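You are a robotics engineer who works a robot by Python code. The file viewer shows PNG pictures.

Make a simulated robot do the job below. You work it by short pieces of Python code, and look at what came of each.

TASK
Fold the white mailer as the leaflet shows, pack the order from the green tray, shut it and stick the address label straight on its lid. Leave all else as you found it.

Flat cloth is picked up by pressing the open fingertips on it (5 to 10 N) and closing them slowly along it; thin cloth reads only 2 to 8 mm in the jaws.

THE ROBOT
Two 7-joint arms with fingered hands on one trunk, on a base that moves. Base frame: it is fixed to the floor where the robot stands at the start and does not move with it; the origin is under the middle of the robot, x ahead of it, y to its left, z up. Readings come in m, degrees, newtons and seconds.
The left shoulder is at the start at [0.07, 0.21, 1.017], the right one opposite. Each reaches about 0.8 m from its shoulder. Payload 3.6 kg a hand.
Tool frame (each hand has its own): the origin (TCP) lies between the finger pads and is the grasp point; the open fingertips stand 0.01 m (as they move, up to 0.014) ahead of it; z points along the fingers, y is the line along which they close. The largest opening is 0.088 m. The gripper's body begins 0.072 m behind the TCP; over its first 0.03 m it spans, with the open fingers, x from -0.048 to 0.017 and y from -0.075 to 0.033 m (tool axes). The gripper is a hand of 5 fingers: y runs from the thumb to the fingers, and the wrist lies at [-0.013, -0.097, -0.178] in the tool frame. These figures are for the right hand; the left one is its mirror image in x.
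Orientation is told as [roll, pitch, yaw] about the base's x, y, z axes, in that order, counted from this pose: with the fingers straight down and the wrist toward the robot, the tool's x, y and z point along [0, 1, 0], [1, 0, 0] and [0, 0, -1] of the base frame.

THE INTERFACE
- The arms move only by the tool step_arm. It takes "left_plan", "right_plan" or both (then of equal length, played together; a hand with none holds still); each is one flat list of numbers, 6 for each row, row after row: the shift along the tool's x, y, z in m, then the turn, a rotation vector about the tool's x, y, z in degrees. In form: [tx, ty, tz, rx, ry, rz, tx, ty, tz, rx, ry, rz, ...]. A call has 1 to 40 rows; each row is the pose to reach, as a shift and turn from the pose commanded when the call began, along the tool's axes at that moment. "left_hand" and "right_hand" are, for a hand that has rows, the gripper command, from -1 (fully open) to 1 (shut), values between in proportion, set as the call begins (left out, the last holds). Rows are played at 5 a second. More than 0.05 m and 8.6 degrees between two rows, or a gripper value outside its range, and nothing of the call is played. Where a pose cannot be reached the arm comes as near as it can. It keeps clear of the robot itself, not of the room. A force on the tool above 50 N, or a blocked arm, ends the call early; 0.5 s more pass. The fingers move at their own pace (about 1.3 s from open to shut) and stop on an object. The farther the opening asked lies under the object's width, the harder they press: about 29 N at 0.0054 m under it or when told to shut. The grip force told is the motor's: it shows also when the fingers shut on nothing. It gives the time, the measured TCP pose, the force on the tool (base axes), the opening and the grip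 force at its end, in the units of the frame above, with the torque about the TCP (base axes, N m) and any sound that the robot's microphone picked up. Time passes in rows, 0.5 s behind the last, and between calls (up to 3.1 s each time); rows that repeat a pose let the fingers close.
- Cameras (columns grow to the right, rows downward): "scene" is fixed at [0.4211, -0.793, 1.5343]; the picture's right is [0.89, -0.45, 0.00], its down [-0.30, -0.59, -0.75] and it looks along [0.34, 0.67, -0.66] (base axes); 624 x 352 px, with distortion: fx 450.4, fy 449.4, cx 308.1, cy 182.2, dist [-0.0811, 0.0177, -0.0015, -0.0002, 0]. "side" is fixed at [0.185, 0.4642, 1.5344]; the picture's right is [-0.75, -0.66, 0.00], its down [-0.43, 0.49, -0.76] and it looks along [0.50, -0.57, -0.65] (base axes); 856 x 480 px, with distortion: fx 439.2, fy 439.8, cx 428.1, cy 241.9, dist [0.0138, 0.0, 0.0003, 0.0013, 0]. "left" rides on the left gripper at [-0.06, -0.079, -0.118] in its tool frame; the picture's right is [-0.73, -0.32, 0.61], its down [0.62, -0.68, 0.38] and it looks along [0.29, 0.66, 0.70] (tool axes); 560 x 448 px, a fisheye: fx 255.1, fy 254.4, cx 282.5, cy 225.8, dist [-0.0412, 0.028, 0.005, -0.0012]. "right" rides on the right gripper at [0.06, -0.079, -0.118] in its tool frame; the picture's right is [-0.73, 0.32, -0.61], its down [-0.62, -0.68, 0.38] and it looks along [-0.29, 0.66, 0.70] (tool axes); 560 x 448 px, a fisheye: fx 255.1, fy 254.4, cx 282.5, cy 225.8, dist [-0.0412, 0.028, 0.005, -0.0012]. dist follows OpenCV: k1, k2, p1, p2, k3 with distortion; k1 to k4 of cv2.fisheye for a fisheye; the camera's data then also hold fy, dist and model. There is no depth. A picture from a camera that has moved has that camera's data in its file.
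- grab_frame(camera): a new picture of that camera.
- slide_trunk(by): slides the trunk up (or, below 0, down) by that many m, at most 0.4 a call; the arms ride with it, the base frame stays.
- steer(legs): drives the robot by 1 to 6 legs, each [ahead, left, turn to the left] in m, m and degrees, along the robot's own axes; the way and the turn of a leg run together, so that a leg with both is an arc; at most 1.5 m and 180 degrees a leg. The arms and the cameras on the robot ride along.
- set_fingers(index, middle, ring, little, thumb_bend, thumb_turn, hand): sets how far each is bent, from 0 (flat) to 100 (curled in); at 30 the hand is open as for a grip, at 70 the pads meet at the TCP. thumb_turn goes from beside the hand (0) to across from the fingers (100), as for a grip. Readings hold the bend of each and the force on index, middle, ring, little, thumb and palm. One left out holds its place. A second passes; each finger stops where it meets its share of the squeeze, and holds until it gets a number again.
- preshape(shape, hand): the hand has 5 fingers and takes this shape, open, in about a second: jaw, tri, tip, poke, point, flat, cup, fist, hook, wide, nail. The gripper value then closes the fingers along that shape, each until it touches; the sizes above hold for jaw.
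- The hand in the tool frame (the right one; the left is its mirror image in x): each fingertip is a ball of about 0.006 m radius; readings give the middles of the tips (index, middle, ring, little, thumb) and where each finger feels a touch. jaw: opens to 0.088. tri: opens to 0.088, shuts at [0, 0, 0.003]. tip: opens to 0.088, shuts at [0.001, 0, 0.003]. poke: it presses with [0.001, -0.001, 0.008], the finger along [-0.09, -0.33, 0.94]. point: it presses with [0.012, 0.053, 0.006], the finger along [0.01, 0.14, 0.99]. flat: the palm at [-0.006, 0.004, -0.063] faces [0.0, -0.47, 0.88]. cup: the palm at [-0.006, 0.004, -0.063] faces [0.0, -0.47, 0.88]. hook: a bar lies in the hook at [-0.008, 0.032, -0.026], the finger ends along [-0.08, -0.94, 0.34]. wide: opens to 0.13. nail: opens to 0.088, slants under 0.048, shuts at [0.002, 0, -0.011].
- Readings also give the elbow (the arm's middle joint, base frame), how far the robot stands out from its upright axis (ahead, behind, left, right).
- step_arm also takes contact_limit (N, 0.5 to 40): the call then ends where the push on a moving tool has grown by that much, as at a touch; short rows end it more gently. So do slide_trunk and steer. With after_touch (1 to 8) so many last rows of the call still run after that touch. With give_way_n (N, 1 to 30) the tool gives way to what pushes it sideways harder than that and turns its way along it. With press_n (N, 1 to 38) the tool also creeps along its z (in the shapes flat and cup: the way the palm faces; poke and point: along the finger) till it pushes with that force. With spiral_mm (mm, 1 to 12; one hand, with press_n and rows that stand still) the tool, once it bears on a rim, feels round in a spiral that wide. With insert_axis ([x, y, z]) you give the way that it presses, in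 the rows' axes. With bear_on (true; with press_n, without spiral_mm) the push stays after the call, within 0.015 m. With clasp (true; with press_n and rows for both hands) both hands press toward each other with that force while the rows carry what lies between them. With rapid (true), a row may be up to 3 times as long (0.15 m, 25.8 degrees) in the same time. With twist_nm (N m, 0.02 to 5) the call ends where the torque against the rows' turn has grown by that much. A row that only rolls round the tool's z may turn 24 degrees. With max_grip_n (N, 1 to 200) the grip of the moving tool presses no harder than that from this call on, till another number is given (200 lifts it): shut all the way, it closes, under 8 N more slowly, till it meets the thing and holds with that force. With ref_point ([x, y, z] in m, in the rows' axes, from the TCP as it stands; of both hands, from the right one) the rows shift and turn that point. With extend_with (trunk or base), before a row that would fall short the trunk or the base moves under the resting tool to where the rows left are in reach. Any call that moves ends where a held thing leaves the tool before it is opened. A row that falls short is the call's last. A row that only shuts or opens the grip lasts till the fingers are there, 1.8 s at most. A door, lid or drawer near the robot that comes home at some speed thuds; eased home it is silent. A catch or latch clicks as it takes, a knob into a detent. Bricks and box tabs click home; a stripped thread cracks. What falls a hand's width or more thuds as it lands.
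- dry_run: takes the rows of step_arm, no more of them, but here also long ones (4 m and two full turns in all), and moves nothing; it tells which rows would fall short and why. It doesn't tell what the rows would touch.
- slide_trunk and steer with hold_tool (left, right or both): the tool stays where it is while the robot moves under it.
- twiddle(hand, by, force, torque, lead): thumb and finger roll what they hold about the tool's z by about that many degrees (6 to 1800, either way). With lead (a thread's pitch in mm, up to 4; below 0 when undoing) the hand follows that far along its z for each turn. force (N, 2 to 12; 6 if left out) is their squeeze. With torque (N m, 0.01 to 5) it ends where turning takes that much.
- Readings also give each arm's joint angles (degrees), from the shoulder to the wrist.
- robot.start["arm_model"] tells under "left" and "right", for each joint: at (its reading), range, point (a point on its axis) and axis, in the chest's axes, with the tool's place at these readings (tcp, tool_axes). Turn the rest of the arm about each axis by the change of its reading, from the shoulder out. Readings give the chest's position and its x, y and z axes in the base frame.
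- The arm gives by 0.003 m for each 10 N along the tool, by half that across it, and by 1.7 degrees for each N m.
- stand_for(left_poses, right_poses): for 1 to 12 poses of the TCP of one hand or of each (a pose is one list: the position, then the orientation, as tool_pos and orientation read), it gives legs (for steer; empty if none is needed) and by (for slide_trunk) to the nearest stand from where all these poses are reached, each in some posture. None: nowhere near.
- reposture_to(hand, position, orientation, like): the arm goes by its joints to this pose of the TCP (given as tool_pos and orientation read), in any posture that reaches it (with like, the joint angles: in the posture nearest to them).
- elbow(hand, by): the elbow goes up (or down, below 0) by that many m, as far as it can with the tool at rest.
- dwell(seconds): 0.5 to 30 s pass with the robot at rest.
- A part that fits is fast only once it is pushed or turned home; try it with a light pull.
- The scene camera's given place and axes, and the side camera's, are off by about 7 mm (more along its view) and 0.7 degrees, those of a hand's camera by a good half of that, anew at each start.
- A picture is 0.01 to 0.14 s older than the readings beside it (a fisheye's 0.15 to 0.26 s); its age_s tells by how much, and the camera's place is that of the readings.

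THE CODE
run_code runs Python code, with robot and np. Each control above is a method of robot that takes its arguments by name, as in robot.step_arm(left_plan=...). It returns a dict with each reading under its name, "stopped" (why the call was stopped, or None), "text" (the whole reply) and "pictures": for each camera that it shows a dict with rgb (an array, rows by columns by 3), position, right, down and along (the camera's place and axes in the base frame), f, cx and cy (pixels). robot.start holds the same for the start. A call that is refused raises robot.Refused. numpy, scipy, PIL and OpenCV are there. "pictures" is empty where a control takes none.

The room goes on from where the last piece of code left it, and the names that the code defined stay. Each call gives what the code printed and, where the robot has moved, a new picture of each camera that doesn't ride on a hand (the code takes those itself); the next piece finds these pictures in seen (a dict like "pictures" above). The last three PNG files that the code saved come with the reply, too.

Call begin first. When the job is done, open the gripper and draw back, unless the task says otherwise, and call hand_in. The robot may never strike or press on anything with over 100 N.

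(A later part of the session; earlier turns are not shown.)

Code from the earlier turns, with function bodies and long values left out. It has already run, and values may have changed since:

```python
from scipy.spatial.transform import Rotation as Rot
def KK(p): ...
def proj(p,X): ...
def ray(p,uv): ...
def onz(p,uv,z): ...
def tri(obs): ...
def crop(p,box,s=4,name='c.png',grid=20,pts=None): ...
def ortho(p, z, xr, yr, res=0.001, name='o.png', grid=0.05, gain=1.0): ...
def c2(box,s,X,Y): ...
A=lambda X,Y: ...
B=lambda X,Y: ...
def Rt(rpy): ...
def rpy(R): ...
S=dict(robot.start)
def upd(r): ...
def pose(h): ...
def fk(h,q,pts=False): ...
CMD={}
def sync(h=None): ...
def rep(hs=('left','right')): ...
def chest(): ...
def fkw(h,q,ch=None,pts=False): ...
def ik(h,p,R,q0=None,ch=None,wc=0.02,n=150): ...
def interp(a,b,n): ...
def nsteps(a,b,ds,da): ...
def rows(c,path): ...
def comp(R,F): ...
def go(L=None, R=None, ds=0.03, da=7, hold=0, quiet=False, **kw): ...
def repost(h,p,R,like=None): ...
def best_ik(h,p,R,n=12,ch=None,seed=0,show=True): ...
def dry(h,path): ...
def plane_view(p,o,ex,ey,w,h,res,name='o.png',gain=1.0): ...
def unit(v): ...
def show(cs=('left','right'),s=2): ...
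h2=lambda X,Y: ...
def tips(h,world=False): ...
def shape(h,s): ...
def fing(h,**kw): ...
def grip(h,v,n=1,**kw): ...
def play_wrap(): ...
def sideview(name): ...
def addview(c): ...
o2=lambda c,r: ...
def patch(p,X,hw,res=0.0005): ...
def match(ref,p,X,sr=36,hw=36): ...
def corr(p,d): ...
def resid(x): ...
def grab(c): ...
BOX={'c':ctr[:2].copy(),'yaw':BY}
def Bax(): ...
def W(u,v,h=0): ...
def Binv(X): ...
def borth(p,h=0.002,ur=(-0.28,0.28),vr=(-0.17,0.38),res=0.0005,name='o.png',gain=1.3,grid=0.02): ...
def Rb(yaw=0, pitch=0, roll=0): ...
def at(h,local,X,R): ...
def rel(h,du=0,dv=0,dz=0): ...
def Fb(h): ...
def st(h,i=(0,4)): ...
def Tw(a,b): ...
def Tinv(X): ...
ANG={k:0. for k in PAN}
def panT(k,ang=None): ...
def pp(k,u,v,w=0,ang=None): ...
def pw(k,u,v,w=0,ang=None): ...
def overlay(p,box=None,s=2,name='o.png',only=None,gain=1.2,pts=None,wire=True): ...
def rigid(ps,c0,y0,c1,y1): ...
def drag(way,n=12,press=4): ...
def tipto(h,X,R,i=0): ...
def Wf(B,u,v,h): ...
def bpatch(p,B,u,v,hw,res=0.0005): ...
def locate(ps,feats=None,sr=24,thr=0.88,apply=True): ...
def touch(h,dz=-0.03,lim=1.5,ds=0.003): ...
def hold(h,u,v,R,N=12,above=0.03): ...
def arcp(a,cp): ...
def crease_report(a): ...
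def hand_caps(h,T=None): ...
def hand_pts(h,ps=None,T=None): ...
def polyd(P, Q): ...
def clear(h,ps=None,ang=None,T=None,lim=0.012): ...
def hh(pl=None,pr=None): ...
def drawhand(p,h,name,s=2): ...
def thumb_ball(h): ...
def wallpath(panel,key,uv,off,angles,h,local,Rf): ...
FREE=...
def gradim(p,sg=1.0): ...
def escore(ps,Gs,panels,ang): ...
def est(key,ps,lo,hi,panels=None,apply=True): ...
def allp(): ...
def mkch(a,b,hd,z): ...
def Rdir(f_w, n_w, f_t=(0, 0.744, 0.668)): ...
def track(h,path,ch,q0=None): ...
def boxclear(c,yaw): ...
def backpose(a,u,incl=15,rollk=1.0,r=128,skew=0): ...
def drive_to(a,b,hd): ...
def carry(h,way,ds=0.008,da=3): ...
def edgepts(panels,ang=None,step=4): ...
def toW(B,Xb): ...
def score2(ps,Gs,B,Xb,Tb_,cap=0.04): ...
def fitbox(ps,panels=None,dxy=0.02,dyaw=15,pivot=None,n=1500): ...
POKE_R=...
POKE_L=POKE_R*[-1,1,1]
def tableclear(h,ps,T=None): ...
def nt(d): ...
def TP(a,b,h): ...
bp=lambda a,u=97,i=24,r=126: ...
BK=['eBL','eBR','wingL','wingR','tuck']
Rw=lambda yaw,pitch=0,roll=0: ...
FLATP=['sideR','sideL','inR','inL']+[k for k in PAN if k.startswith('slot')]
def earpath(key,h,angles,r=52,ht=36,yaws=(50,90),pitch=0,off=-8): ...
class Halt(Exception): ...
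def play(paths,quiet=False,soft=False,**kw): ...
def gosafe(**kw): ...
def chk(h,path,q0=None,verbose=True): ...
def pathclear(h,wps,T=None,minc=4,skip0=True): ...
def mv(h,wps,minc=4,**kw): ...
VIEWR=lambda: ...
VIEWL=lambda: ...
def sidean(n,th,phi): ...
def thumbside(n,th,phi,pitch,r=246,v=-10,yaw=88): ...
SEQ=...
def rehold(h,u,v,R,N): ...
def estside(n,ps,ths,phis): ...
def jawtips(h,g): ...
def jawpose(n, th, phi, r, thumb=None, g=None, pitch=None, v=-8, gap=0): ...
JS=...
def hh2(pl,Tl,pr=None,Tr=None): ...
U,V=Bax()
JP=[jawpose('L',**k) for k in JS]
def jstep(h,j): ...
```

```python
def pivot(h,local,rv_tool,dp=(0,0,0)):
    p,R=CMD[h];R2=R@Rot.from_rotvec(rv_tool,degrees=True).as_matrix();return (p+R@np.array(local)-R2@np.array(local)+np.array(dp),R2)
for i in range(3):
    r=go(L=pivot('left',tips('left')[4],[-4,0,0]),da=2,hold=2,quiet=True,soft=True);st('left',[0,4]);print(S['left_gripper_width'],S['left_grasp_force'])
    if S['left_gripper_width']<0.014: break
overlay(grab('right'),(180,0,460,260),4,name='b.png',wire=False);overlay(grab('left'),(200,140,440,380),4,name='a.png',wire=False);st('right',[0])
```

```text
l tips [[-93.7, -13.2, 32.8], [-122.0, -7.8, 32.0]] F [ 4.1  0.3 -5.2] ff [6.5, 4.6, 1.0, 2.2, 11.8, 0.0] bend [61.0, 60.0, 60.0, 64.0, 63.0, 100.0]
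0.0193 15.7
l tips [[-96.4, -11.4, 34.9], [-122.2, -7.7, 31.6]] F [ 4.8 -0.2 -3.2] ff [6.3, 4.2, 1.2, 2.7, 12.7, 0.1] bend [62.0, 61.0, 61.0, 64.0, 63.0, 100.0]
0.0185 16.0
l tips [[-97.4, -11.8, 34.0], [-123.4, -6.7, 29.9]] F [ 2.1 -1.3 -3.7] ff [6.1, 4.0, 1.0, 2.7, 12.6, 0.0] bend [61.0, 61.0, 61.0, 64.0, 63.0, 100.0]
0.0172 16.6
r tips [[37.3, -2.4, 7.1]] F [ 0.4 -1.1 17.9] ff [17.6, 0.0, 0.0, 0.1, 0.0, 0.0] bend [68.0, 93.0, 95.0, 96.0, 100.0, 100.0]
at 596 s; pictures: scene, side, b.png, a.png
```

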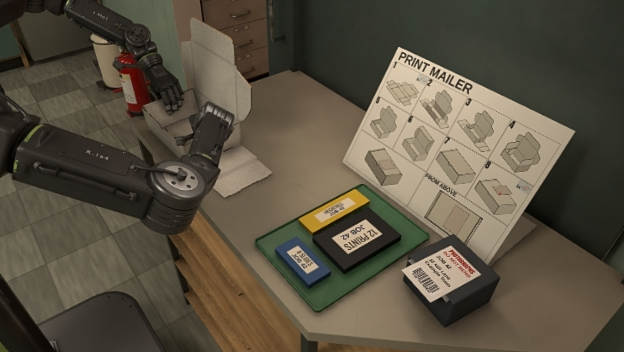

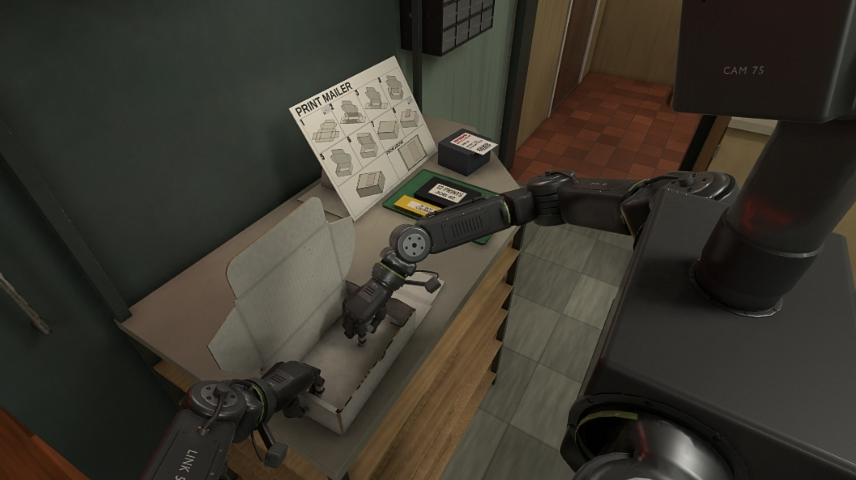

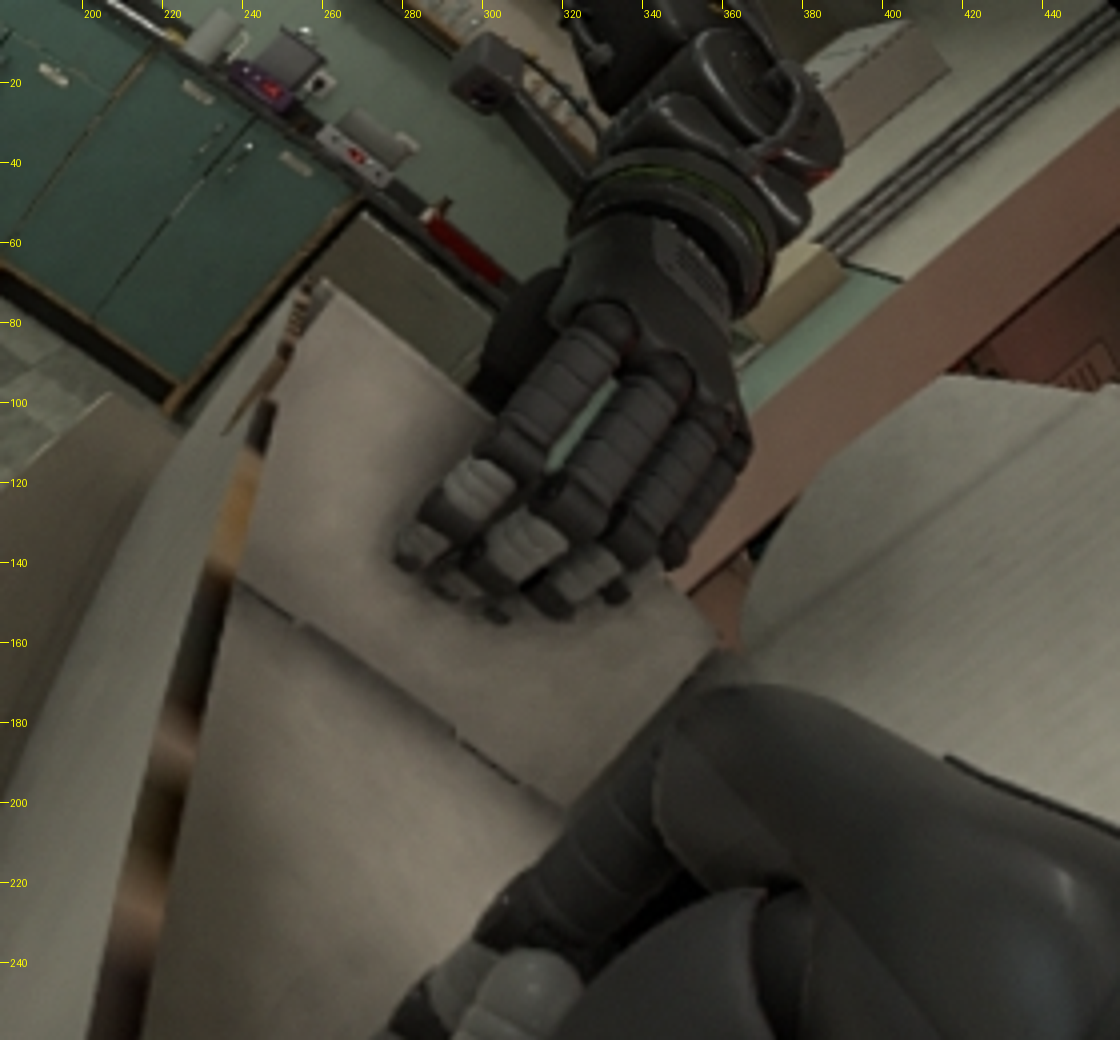

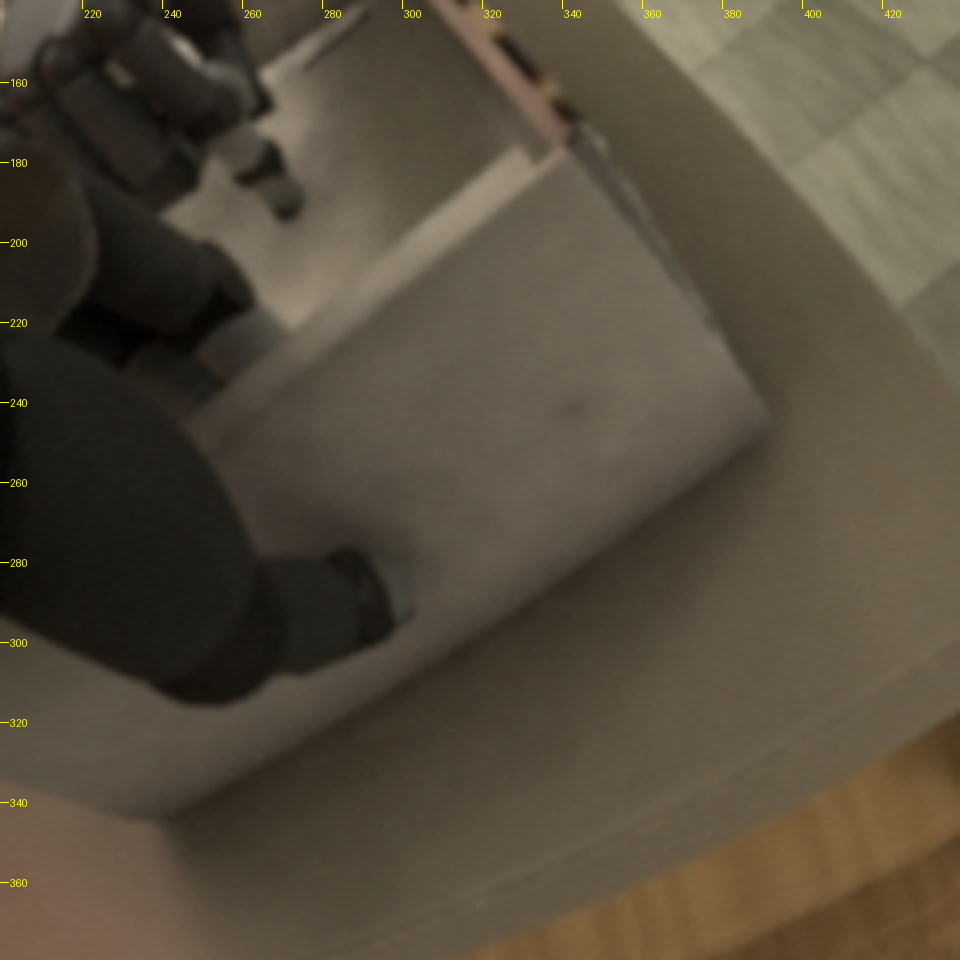

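```python
T=jawtips('left',0.35);Rl=Rb(-89,-2)
pl=at('left',T[4],W(-0.1245,-0.008,0.020),Rl)
an=sidean('L',90,163);print(nt(clear('left',pl,an,T,lim=0.006)),tableclear('left',pl,T),hh2(pl,T))
go(L=(CMD['left'][0]+0.003*Bax()[0],CMD['left'][1]),left_hand=0.35,hold=2,quiet=True,soft=True);st('left',[0,4])
r=go(L=pl,ds=0.004,da=3,hold=1,quiet=True,soft=True);st('left',[0,4])
overlay(grab('right'),(180,0,460,260),4,name='a.png',wire=False)
r=go(L=rel('left',du=-0.004),left_hand=1,max_grip_n=22,ds=0.002,hold=4,quiet=True,soft=True);st('left',[0,4]);print(S['left_gripper_width'],S['left_grasp_force'])
overlay(grab('right'),(180,0,460,260),4,name='b.png',wire=False)
```

```text
{'eFL/t3': -1, 'sideL/t1': -1, 'sideL/t3': -1, 'stripL/t1': 0, 'inL/r3': 0, 'inL/i3': 1, 'inL/m3': 1, 'eFL/t2': 4, 'eFL/t1': 4, 'sideL/t2': 4} ('t3', 9) (75, 'm1', 'i1')
l tips [[-87.4, -11.3, 38.3], [-127.3, -7.5, 32.2]] F [1.  0.  0.5] ff [0.2, 0.0, 0.8, 0.1, 0.1, 0.0] bend [55.0, 55.0, 57.0, 59.0, 59.0, 100.0]
l tips [[-86.2, -11.7, 16.1], [-125.1, -6.3, 19.3]] F [-0.3 -1.2  2. ] ff [0.2, 0.2, 0.7, 0.0, 1.2, 0.1] bend [56.0, 56.0, 58.0, 59.0, 57.0, 100.0]
l tips [[-99.4, -12.0, 17.6], [-123.7, -7.2, 20.1]] F [-2.5  2.2  0.1] ff [8.1, 3.1, 1.3, 0.1, 16.0, 0.1] bend [65.0, 64.0, 64.0, 65.0, 62.0, 100.0]
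0.0175 22.3
at 601 s; pictures: scene, side, a.png, b.png
```

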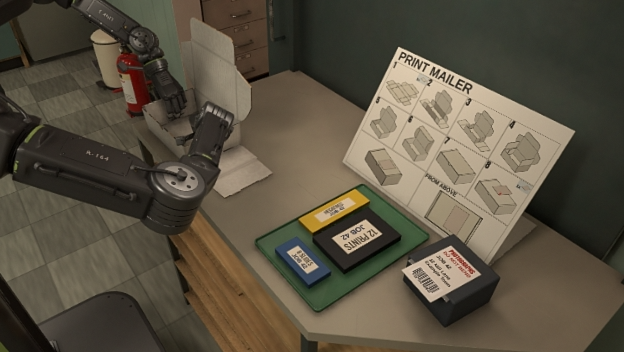

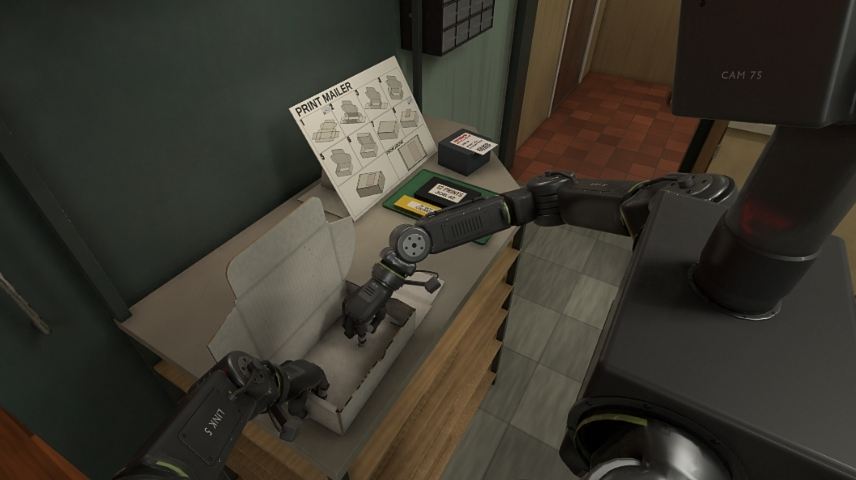

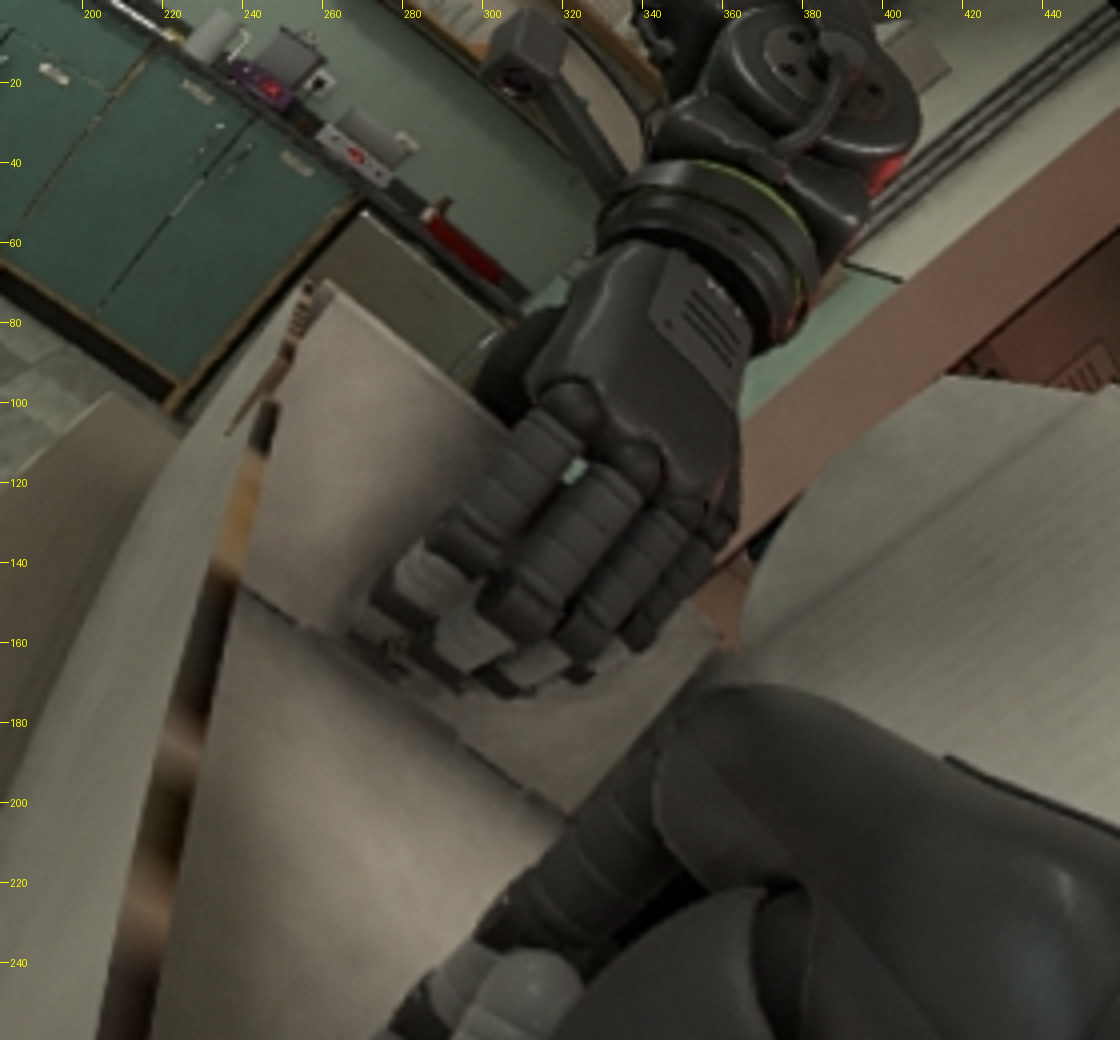

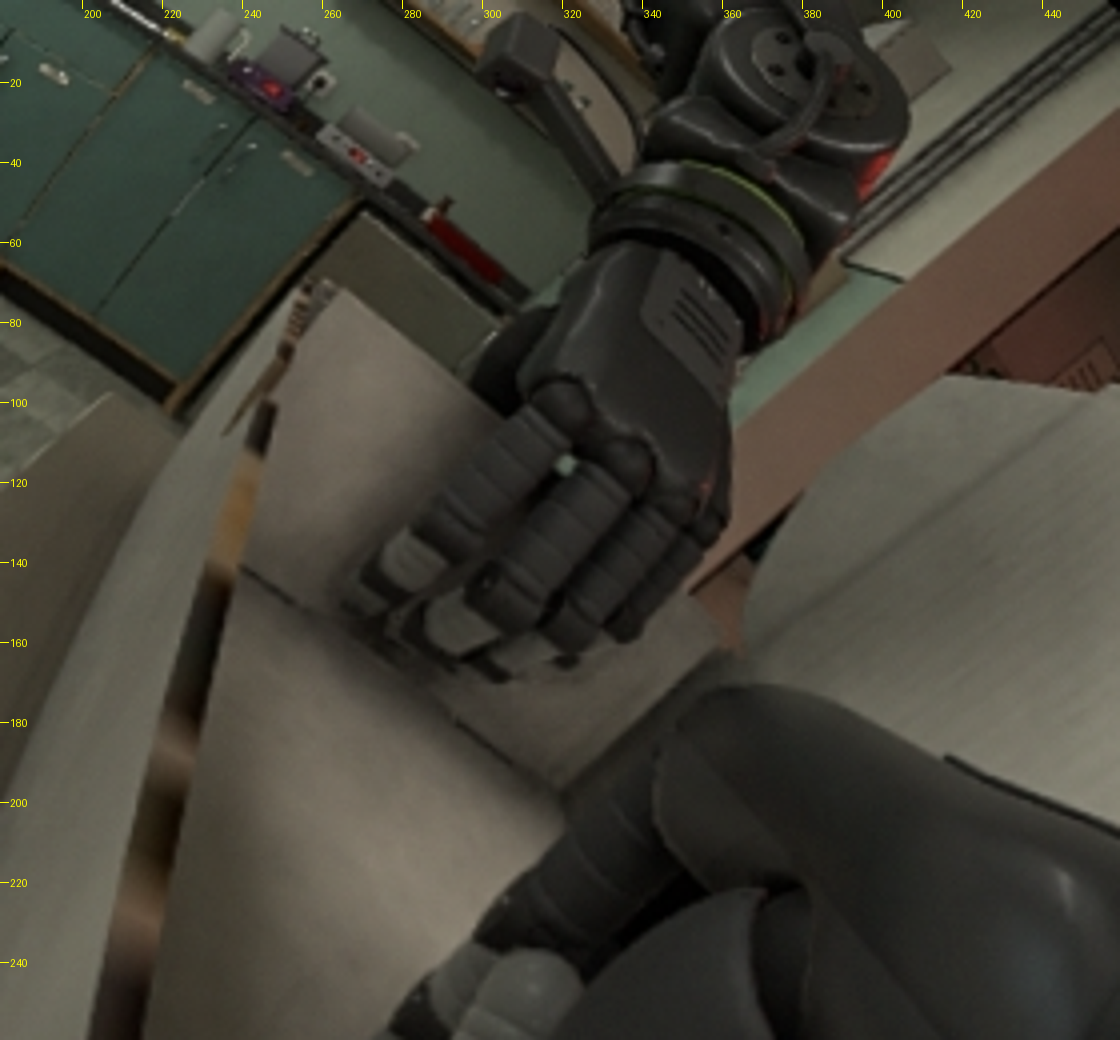

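```python
r=grip('left',1,4,max_grip_n=30,soft=True);st('left',[0,4]);print(S['left_gripper_width'],S['left_grasp_force'])
for i in range(3):
    if S['left_gripper_width']<0.0115: break
    r=go(L=rel('left',du=-0.0015,dz=0.0005),hold=3,quiet=True,soft=True);st('left',[0,4]);print(S['left_gripper_width'],S['left_grasp_force'])
overlay(grab('right'),(180,0,460,260),4,name='b.png',wire=False);overlay(grab('left'),(200,140,440,380),4,name='a.png',wire=False);st('right',[0])
```

```text
l tips [[-102.8, -15.1, 17.4], [-117.9, -7.6, 18.8]] F [-4.1 -0.4  0.4] ff [11.9, 4.7, 1.1, 0.4, 22.9, 0.1] bend [70.0, 69.0, 68.0, 68.0, 65.0, 100.0]
0.0104 28.2
r tips [[39.0, -3.5, 6.2]] F [ 1.5 -1.6 15.8] ff [16.3, 0.1, 0.0, 0.1, 0.0, 0.1] bend [70.0, 93.0, 95.0, 96.0, 100.0, 100.0]
at 602 s; pictures: scene, side, b.png, a.png
```

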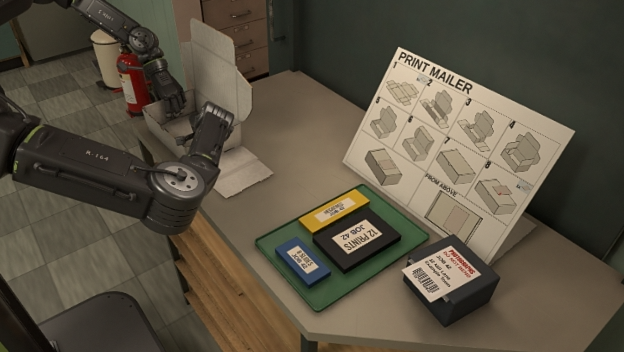

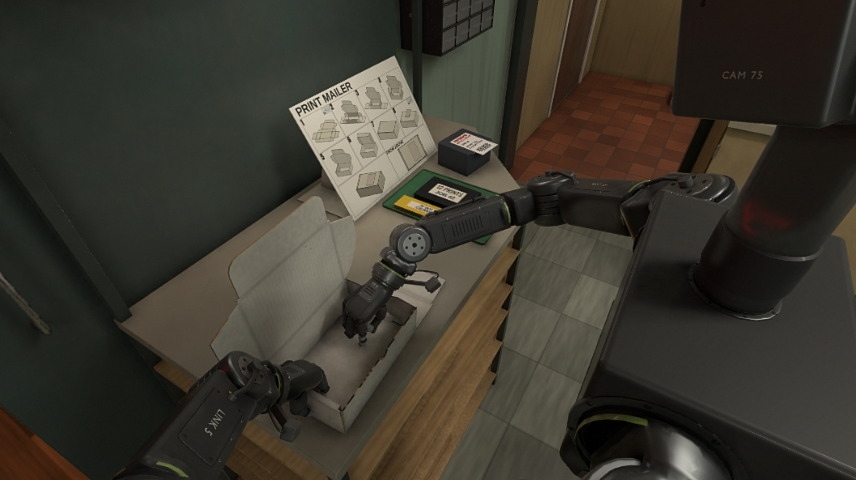

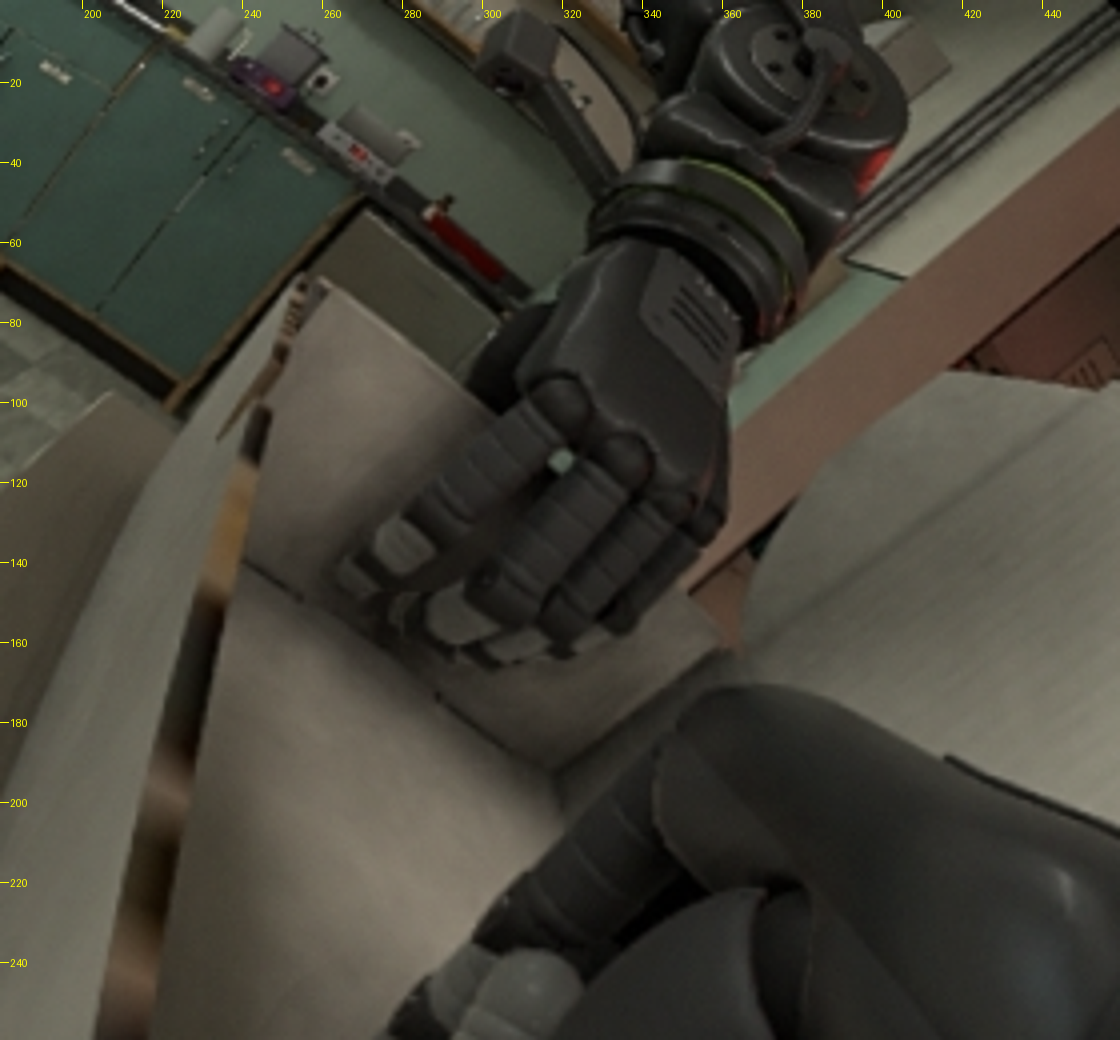

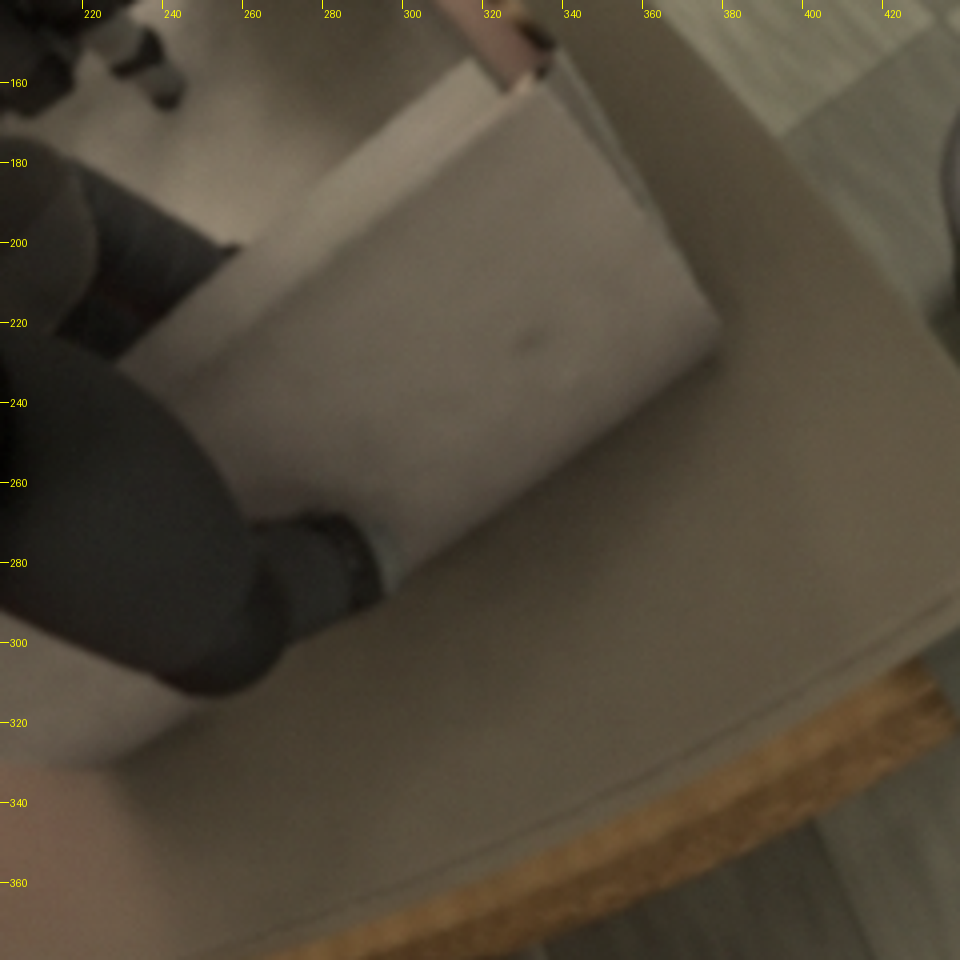

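```python
rep()
print(BOX, ANG)
import inspect
```

```text
L p [0.5592 0.3166 0.8713] o [-0.4, 2.0, -74.3] F [-1.4, 3.9, 0.4] w 0.0104 g 28.2 ff [11.9, 4.7, 1.1, 0.4, 22.9, 0.1] q [100, 43, -129, 97, -50, 33, 119]
R p [0.6024 0.1705 0.8606] o [-0.1, -16.1, 89.5] F [-1.2, -1.9, 15.8] w 0.0 g 0.0 ff [16.3, 0.1, 0.0, 0.1, 0.0, 0.1] q [55, 37, -74, 93, 95, -39, -42]
{'c': array([0.5943, 0.2112]), 'yaw': np.float64(14.898483122904246)} {'base': 0.0, 'front': 84, 'back': np.float64(83.5), 'lid': np.float64(0.0), 'tuck': 0.0, 'eFR': 82, 'eBR': np.float64(95.0), 'wingR': 0, 'sideR': 0.0, 'stripR': 0.0, 'inR': 0.0, 'slotR1': 0.0, 'slotR-1': 0.0, 'eFL': np.float64(88.0), 'eBL': 85, 'wingL': 0.0, 'sideL': 90, 'stripL': 92.56, 'inL': 85.44, 'slotL1': 0.0, 'slotL-1': 0.0}
at 602 s; pictures: none, as the robot has not moved
```

```python
grip('left',0.45,2); st('left',[0,4])
go(L=rel('left',dz=0.02),ds=0.01,quiet=True); st('left',[0,4])
grip('left',0.2,1)
go(L=rel('left',dz=0.09),ds=0.02,quiet=True); st('left',[0,4])
ps=allp()
show()
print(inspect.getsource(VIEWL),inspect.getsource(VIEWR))
```

```text
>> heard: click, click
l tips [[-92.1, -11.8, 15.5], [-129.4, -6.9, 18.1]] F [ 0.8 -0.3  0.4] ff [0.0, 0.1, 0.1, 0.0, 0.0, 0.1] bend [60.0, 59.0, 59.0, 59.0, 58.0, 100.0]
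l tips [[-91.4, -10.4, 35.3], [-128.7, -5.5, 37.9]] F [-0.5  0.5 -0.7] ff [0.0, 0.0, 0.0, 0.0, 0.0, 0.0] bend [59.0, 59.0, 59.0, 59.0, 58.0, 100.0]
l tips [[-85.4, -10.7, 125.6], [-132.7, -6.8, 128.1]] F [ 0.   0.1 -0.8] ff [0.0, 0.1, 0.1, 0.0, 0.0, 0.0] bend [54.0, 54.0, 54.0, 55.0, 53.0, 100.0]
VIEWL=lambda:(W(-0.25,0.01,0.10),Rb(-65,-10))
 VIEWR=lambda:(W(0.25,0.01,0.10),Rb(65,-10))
at 608 s; pictures: scene, side, left.png, right.png
```

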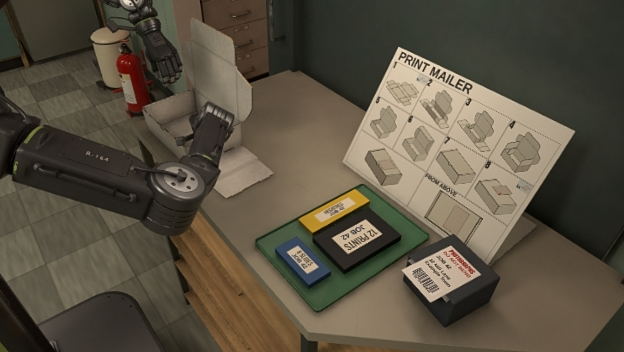

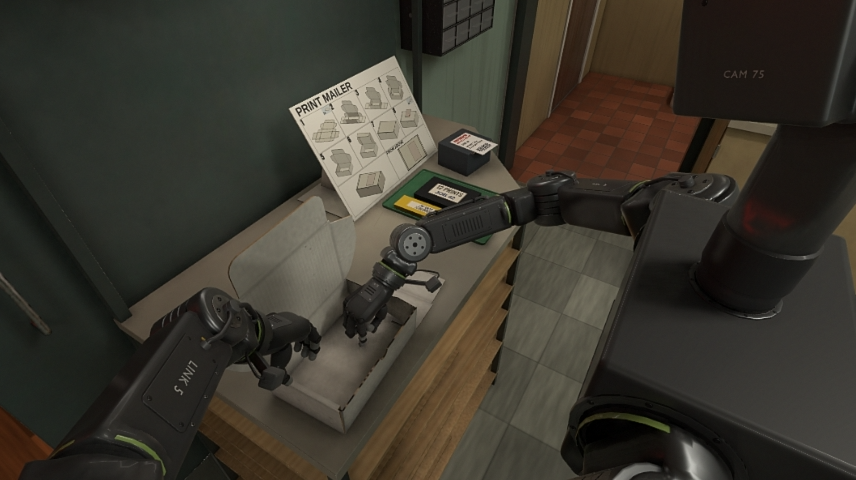

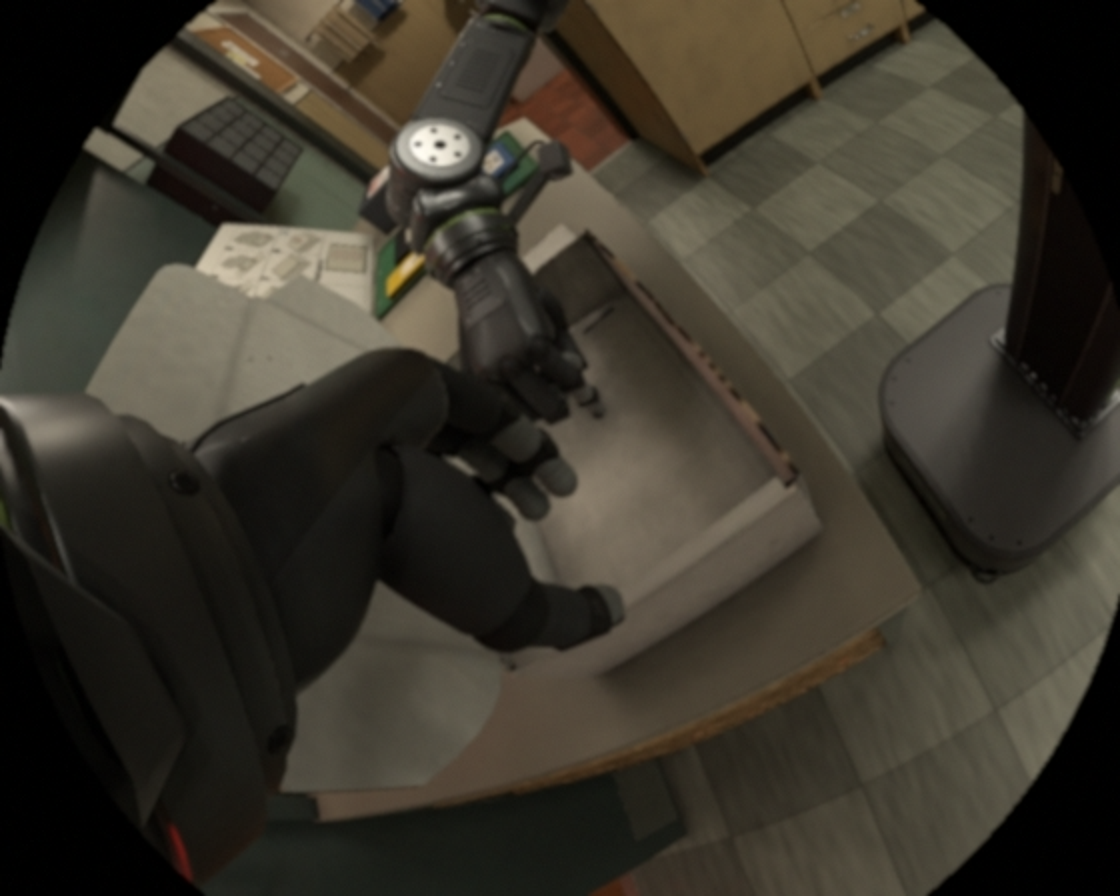

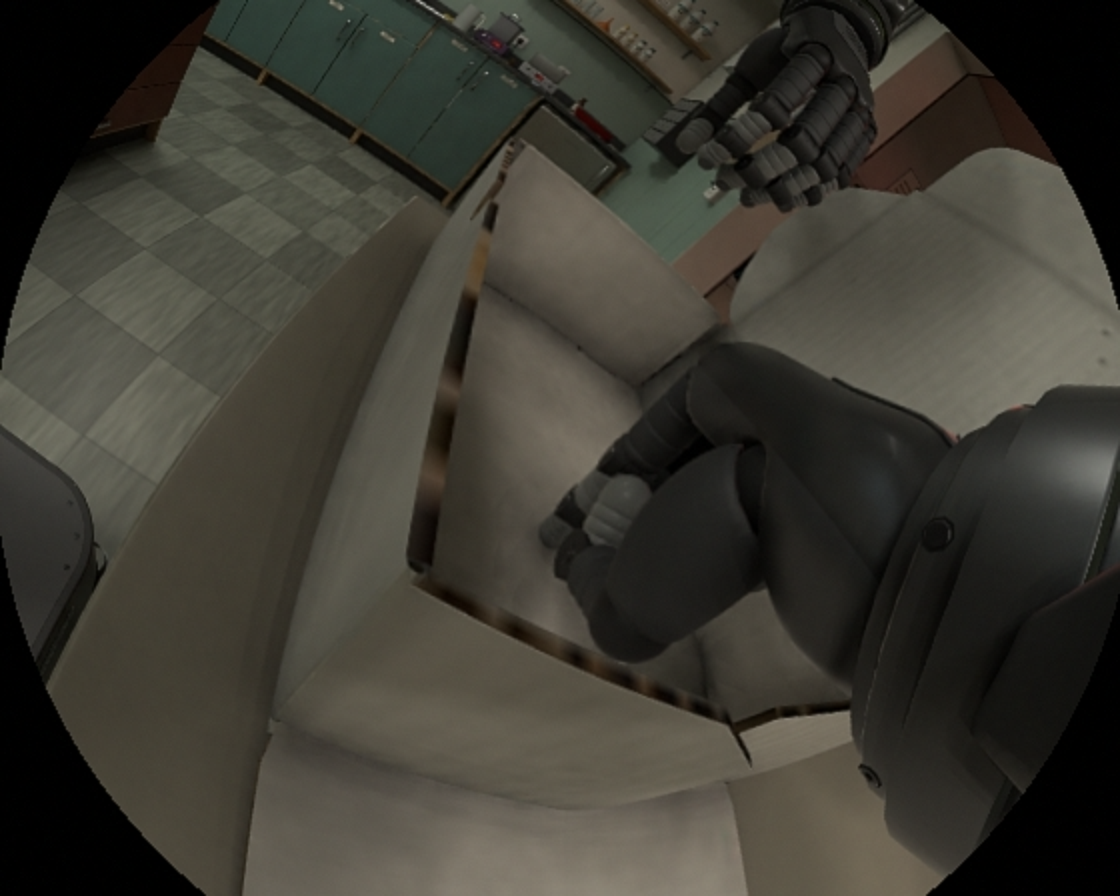

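```python
print(FLATP,BK)
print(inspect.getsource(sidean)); print(JS); print(SEQ)
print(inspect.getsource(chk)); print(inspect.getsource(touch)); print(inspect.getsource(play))
print(POKE_L,POKE_R)
sync('right'); go(R=rel('right',dz=0.02),quiet=True); go(R=rel('right',dz=0.11),quiet=True)
print(chk('right',[VIEWR()]))
mv('right',[(W(0.2,0.0,0.14),Rb(70,-10)),VIEWR()])
ps=allp()
fitbox(ps,panels=['base','front','sideR','stripR','inR','sideL','lid','back'],dxy=0.008,dyaw=4)
for p,n in zip(ps[:2],['a.png','b.png']): overlay(p,None,2,n)
```

```text
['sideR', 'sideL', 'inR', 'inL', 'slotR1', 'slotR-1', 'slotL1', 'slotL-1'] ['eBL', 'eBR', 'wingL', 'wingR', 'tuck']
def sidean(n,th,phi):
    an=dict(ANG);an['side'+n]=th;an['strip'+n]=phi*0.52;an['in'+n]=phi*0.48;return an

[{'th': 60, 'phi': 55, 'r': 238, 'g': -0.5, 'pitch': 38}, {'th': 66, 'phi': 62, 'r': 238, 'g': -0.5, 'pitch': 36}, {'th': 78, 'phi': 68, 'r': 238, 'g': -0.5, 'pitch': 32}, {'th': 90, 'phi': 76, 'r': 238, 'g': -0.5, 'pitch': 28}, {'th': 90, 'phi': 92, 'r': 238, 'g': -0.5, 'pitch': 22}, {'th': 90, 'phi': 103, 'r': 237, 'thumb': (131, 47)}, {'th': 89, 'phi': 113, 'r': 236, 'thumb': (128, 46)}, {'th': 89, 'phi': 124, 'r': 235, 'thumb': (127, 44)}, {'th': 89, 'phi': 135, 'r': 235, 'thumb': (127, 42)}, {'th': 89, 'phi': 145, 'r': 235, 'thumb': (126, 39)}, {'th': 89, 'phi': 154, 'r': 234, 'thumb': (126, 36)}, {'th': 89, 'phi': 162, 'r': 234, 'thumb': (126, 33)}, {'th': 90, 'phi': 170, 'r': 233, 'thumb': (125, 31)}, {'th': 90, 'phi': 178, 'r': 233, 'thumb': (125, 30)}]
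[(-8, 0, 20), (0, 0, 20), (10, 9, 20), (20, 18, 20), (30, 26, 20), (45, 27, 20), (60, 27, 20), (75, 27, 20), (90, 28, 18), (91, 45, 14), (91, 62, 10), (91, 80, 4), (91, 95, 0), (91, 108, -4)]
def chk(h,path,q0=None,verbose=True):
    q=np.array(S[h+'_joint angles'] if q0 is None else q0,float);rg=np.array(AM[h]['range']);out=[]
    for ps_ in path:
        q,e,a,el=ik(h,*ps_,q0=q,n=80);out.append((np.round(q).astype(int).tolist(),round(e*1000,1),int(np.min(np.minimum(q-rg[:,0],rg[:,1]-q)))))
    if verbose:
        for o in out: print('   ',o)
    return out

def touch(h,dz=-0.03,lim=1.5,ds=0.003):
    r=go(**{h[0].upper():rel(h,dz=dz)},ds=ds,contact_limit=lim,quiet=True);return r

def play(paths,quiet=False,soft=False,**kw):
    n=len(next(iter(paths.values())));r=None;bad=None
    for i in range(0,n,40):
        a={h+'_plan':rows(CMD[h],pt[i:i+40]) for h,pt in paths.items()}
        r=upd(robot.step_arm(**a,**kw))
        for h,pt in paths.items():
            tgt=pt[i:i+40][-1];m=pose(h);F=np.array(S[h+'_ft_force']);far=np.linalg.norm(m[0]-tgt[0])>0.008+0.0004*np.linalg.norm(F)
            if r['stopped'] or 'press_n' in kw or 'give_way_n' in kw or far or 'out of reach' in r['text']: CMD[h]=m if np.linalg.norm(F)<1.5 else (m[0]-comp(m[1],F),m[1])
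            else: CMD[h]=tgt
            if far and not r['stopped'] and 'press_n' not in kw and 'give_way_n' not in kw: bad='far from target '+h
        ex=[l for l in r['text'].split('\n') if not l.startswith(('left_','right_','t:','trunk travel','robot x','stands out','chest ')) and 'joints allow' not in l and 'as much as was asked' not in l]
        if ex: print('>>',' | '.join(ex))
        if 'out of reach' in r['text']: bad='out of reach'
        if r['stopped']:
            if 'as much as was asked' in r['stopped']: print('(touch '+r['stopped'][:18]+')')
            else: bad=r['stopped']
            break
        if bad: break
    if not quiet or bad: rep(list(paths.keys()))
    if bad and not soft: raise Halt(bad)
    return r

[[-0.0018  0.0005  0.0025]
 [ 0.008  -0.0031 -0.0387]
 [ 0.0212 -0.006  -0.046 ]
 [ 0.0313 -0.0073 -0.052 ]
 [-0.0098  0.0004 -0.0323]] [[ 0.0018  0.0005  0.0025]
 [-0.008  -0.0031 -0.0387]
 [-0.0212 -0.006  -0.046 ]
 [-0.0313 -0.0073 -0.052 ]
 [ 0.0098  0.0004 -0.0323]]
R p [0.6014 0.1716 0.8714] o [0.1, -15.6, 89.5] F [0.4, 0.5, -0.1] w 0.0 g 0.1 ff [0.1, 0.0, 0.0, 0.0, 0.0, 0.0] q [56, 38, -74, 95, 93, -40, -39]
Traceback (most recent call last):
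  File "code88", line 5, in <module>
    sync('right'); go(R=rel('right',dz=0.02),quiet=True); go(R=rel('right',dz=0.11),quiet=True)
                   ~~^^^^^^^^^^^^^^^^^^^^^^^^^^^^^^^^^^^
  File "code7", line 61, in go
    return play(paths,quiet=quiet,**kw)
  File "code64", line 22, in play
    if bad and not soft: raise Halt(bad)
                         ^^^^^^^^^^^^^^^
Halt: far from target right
at 609 s; pictures: scene, side
```

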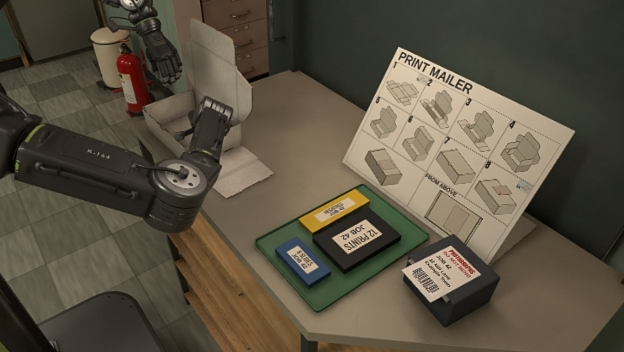

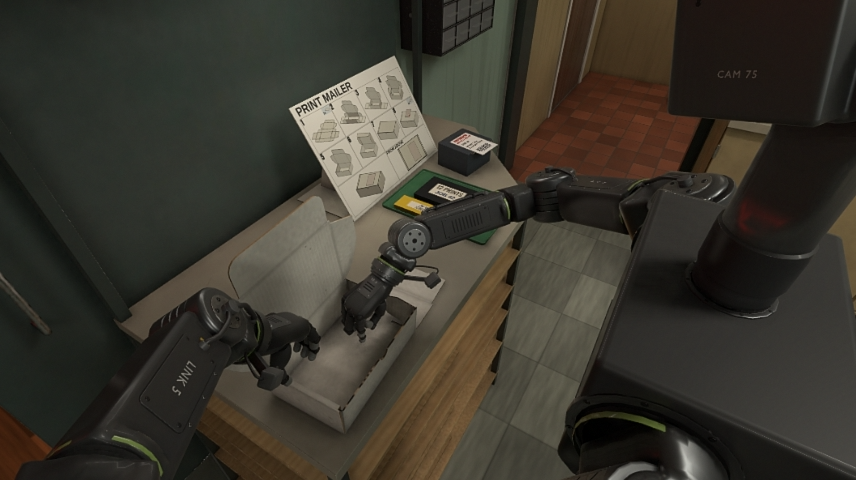

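```python
sync('right'); go(R=rel('right',dz=0.12),quiet=True)
chk('right',[VIEWR()])
mv('right',[(W(0.2,0.0,0.14),Rb(70,-10)),VIEWR()])
ps=allp()
fitbox(ps,panels=['base','front','sideR','stripR','inR','sideL','lid','back'],dxy=0.008,dyaw=4)
for p,n in zip(ps[:2],['a.png','b.png']): overlay(p,None,2,n)
```

```text
([82, 55, -87, 94, 100, -64, -34], np.float64(0.0), 17)
Traceback (most recent call last):
  File "code89", line 5, in <module>
    fitbox(ps,panels=['base','front','sideR','stripR','inR','sideL','lid','back'],dxy=0.008,dyaw=4)
    ~~~~~~^^^^^^^^^^^^^^^^^^^^^^^^^^^^^^^^^^^^^^^^^^^^^^^^^^^^^^^^^^^^^^^^^^^^^^^^^^^^^^^^^^^^^^^^^
  File "code44", line 24, in fitbox
    Xb,Tb_=edgepts(panels or list(FREE));rng=np.random.default_rng(1);c0,y0=BOX['c'].copy(),BOX['yaw'];pv=c0 if pivot is None else np.array(pivot)[:2]
           ~~~~~~~^^^^^^^^^^^^^^^^^^^^^^
  File "code44", line 7, in edgepts
    for pl in FREE[k]:
              ~~~~^^^
KeyError: 'base'
at 613 s; pictures: scene, side
```

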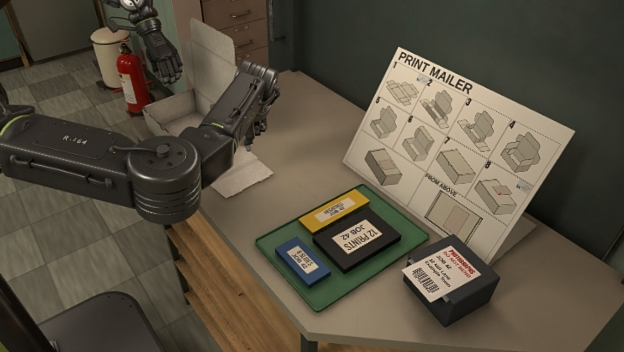

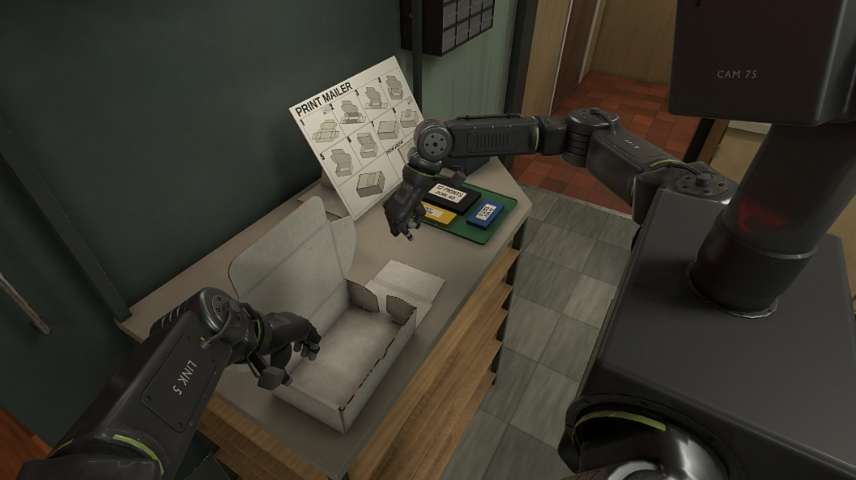

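```python
print(list(FREE))
FLATP=['sideR','inR','slotR1','slotR-1']
fitbox(ps,panels=FLATP,dxy=0.008,dyaw=4)
for p,n in zip(ps[:2],['a.png','b.png']): overlay(p,None,2,n)
overlay(ps[3],(200,170,480,450),4,'c.png')
```

```text
['front', 'tuck', 'eFR', 'eBR', 'wingR', 'sideR', 'inR', 'eFL', 'eBL', 'wingL', 'sideL', 'inL', 'slotR1', 'slotR-1', 'slotL1', 'slotL-1']
fitbox [np.float64(30.1), np.float64(30.1), np.float64(30.1), np.float64(30.1), np.float64(30.1)] shift [ 2.3 -5.1] dyaw -0.2 -> table [0.1693 0.1076] 14.7
at 613 s; pictures: a.png, b.png, c.png
```

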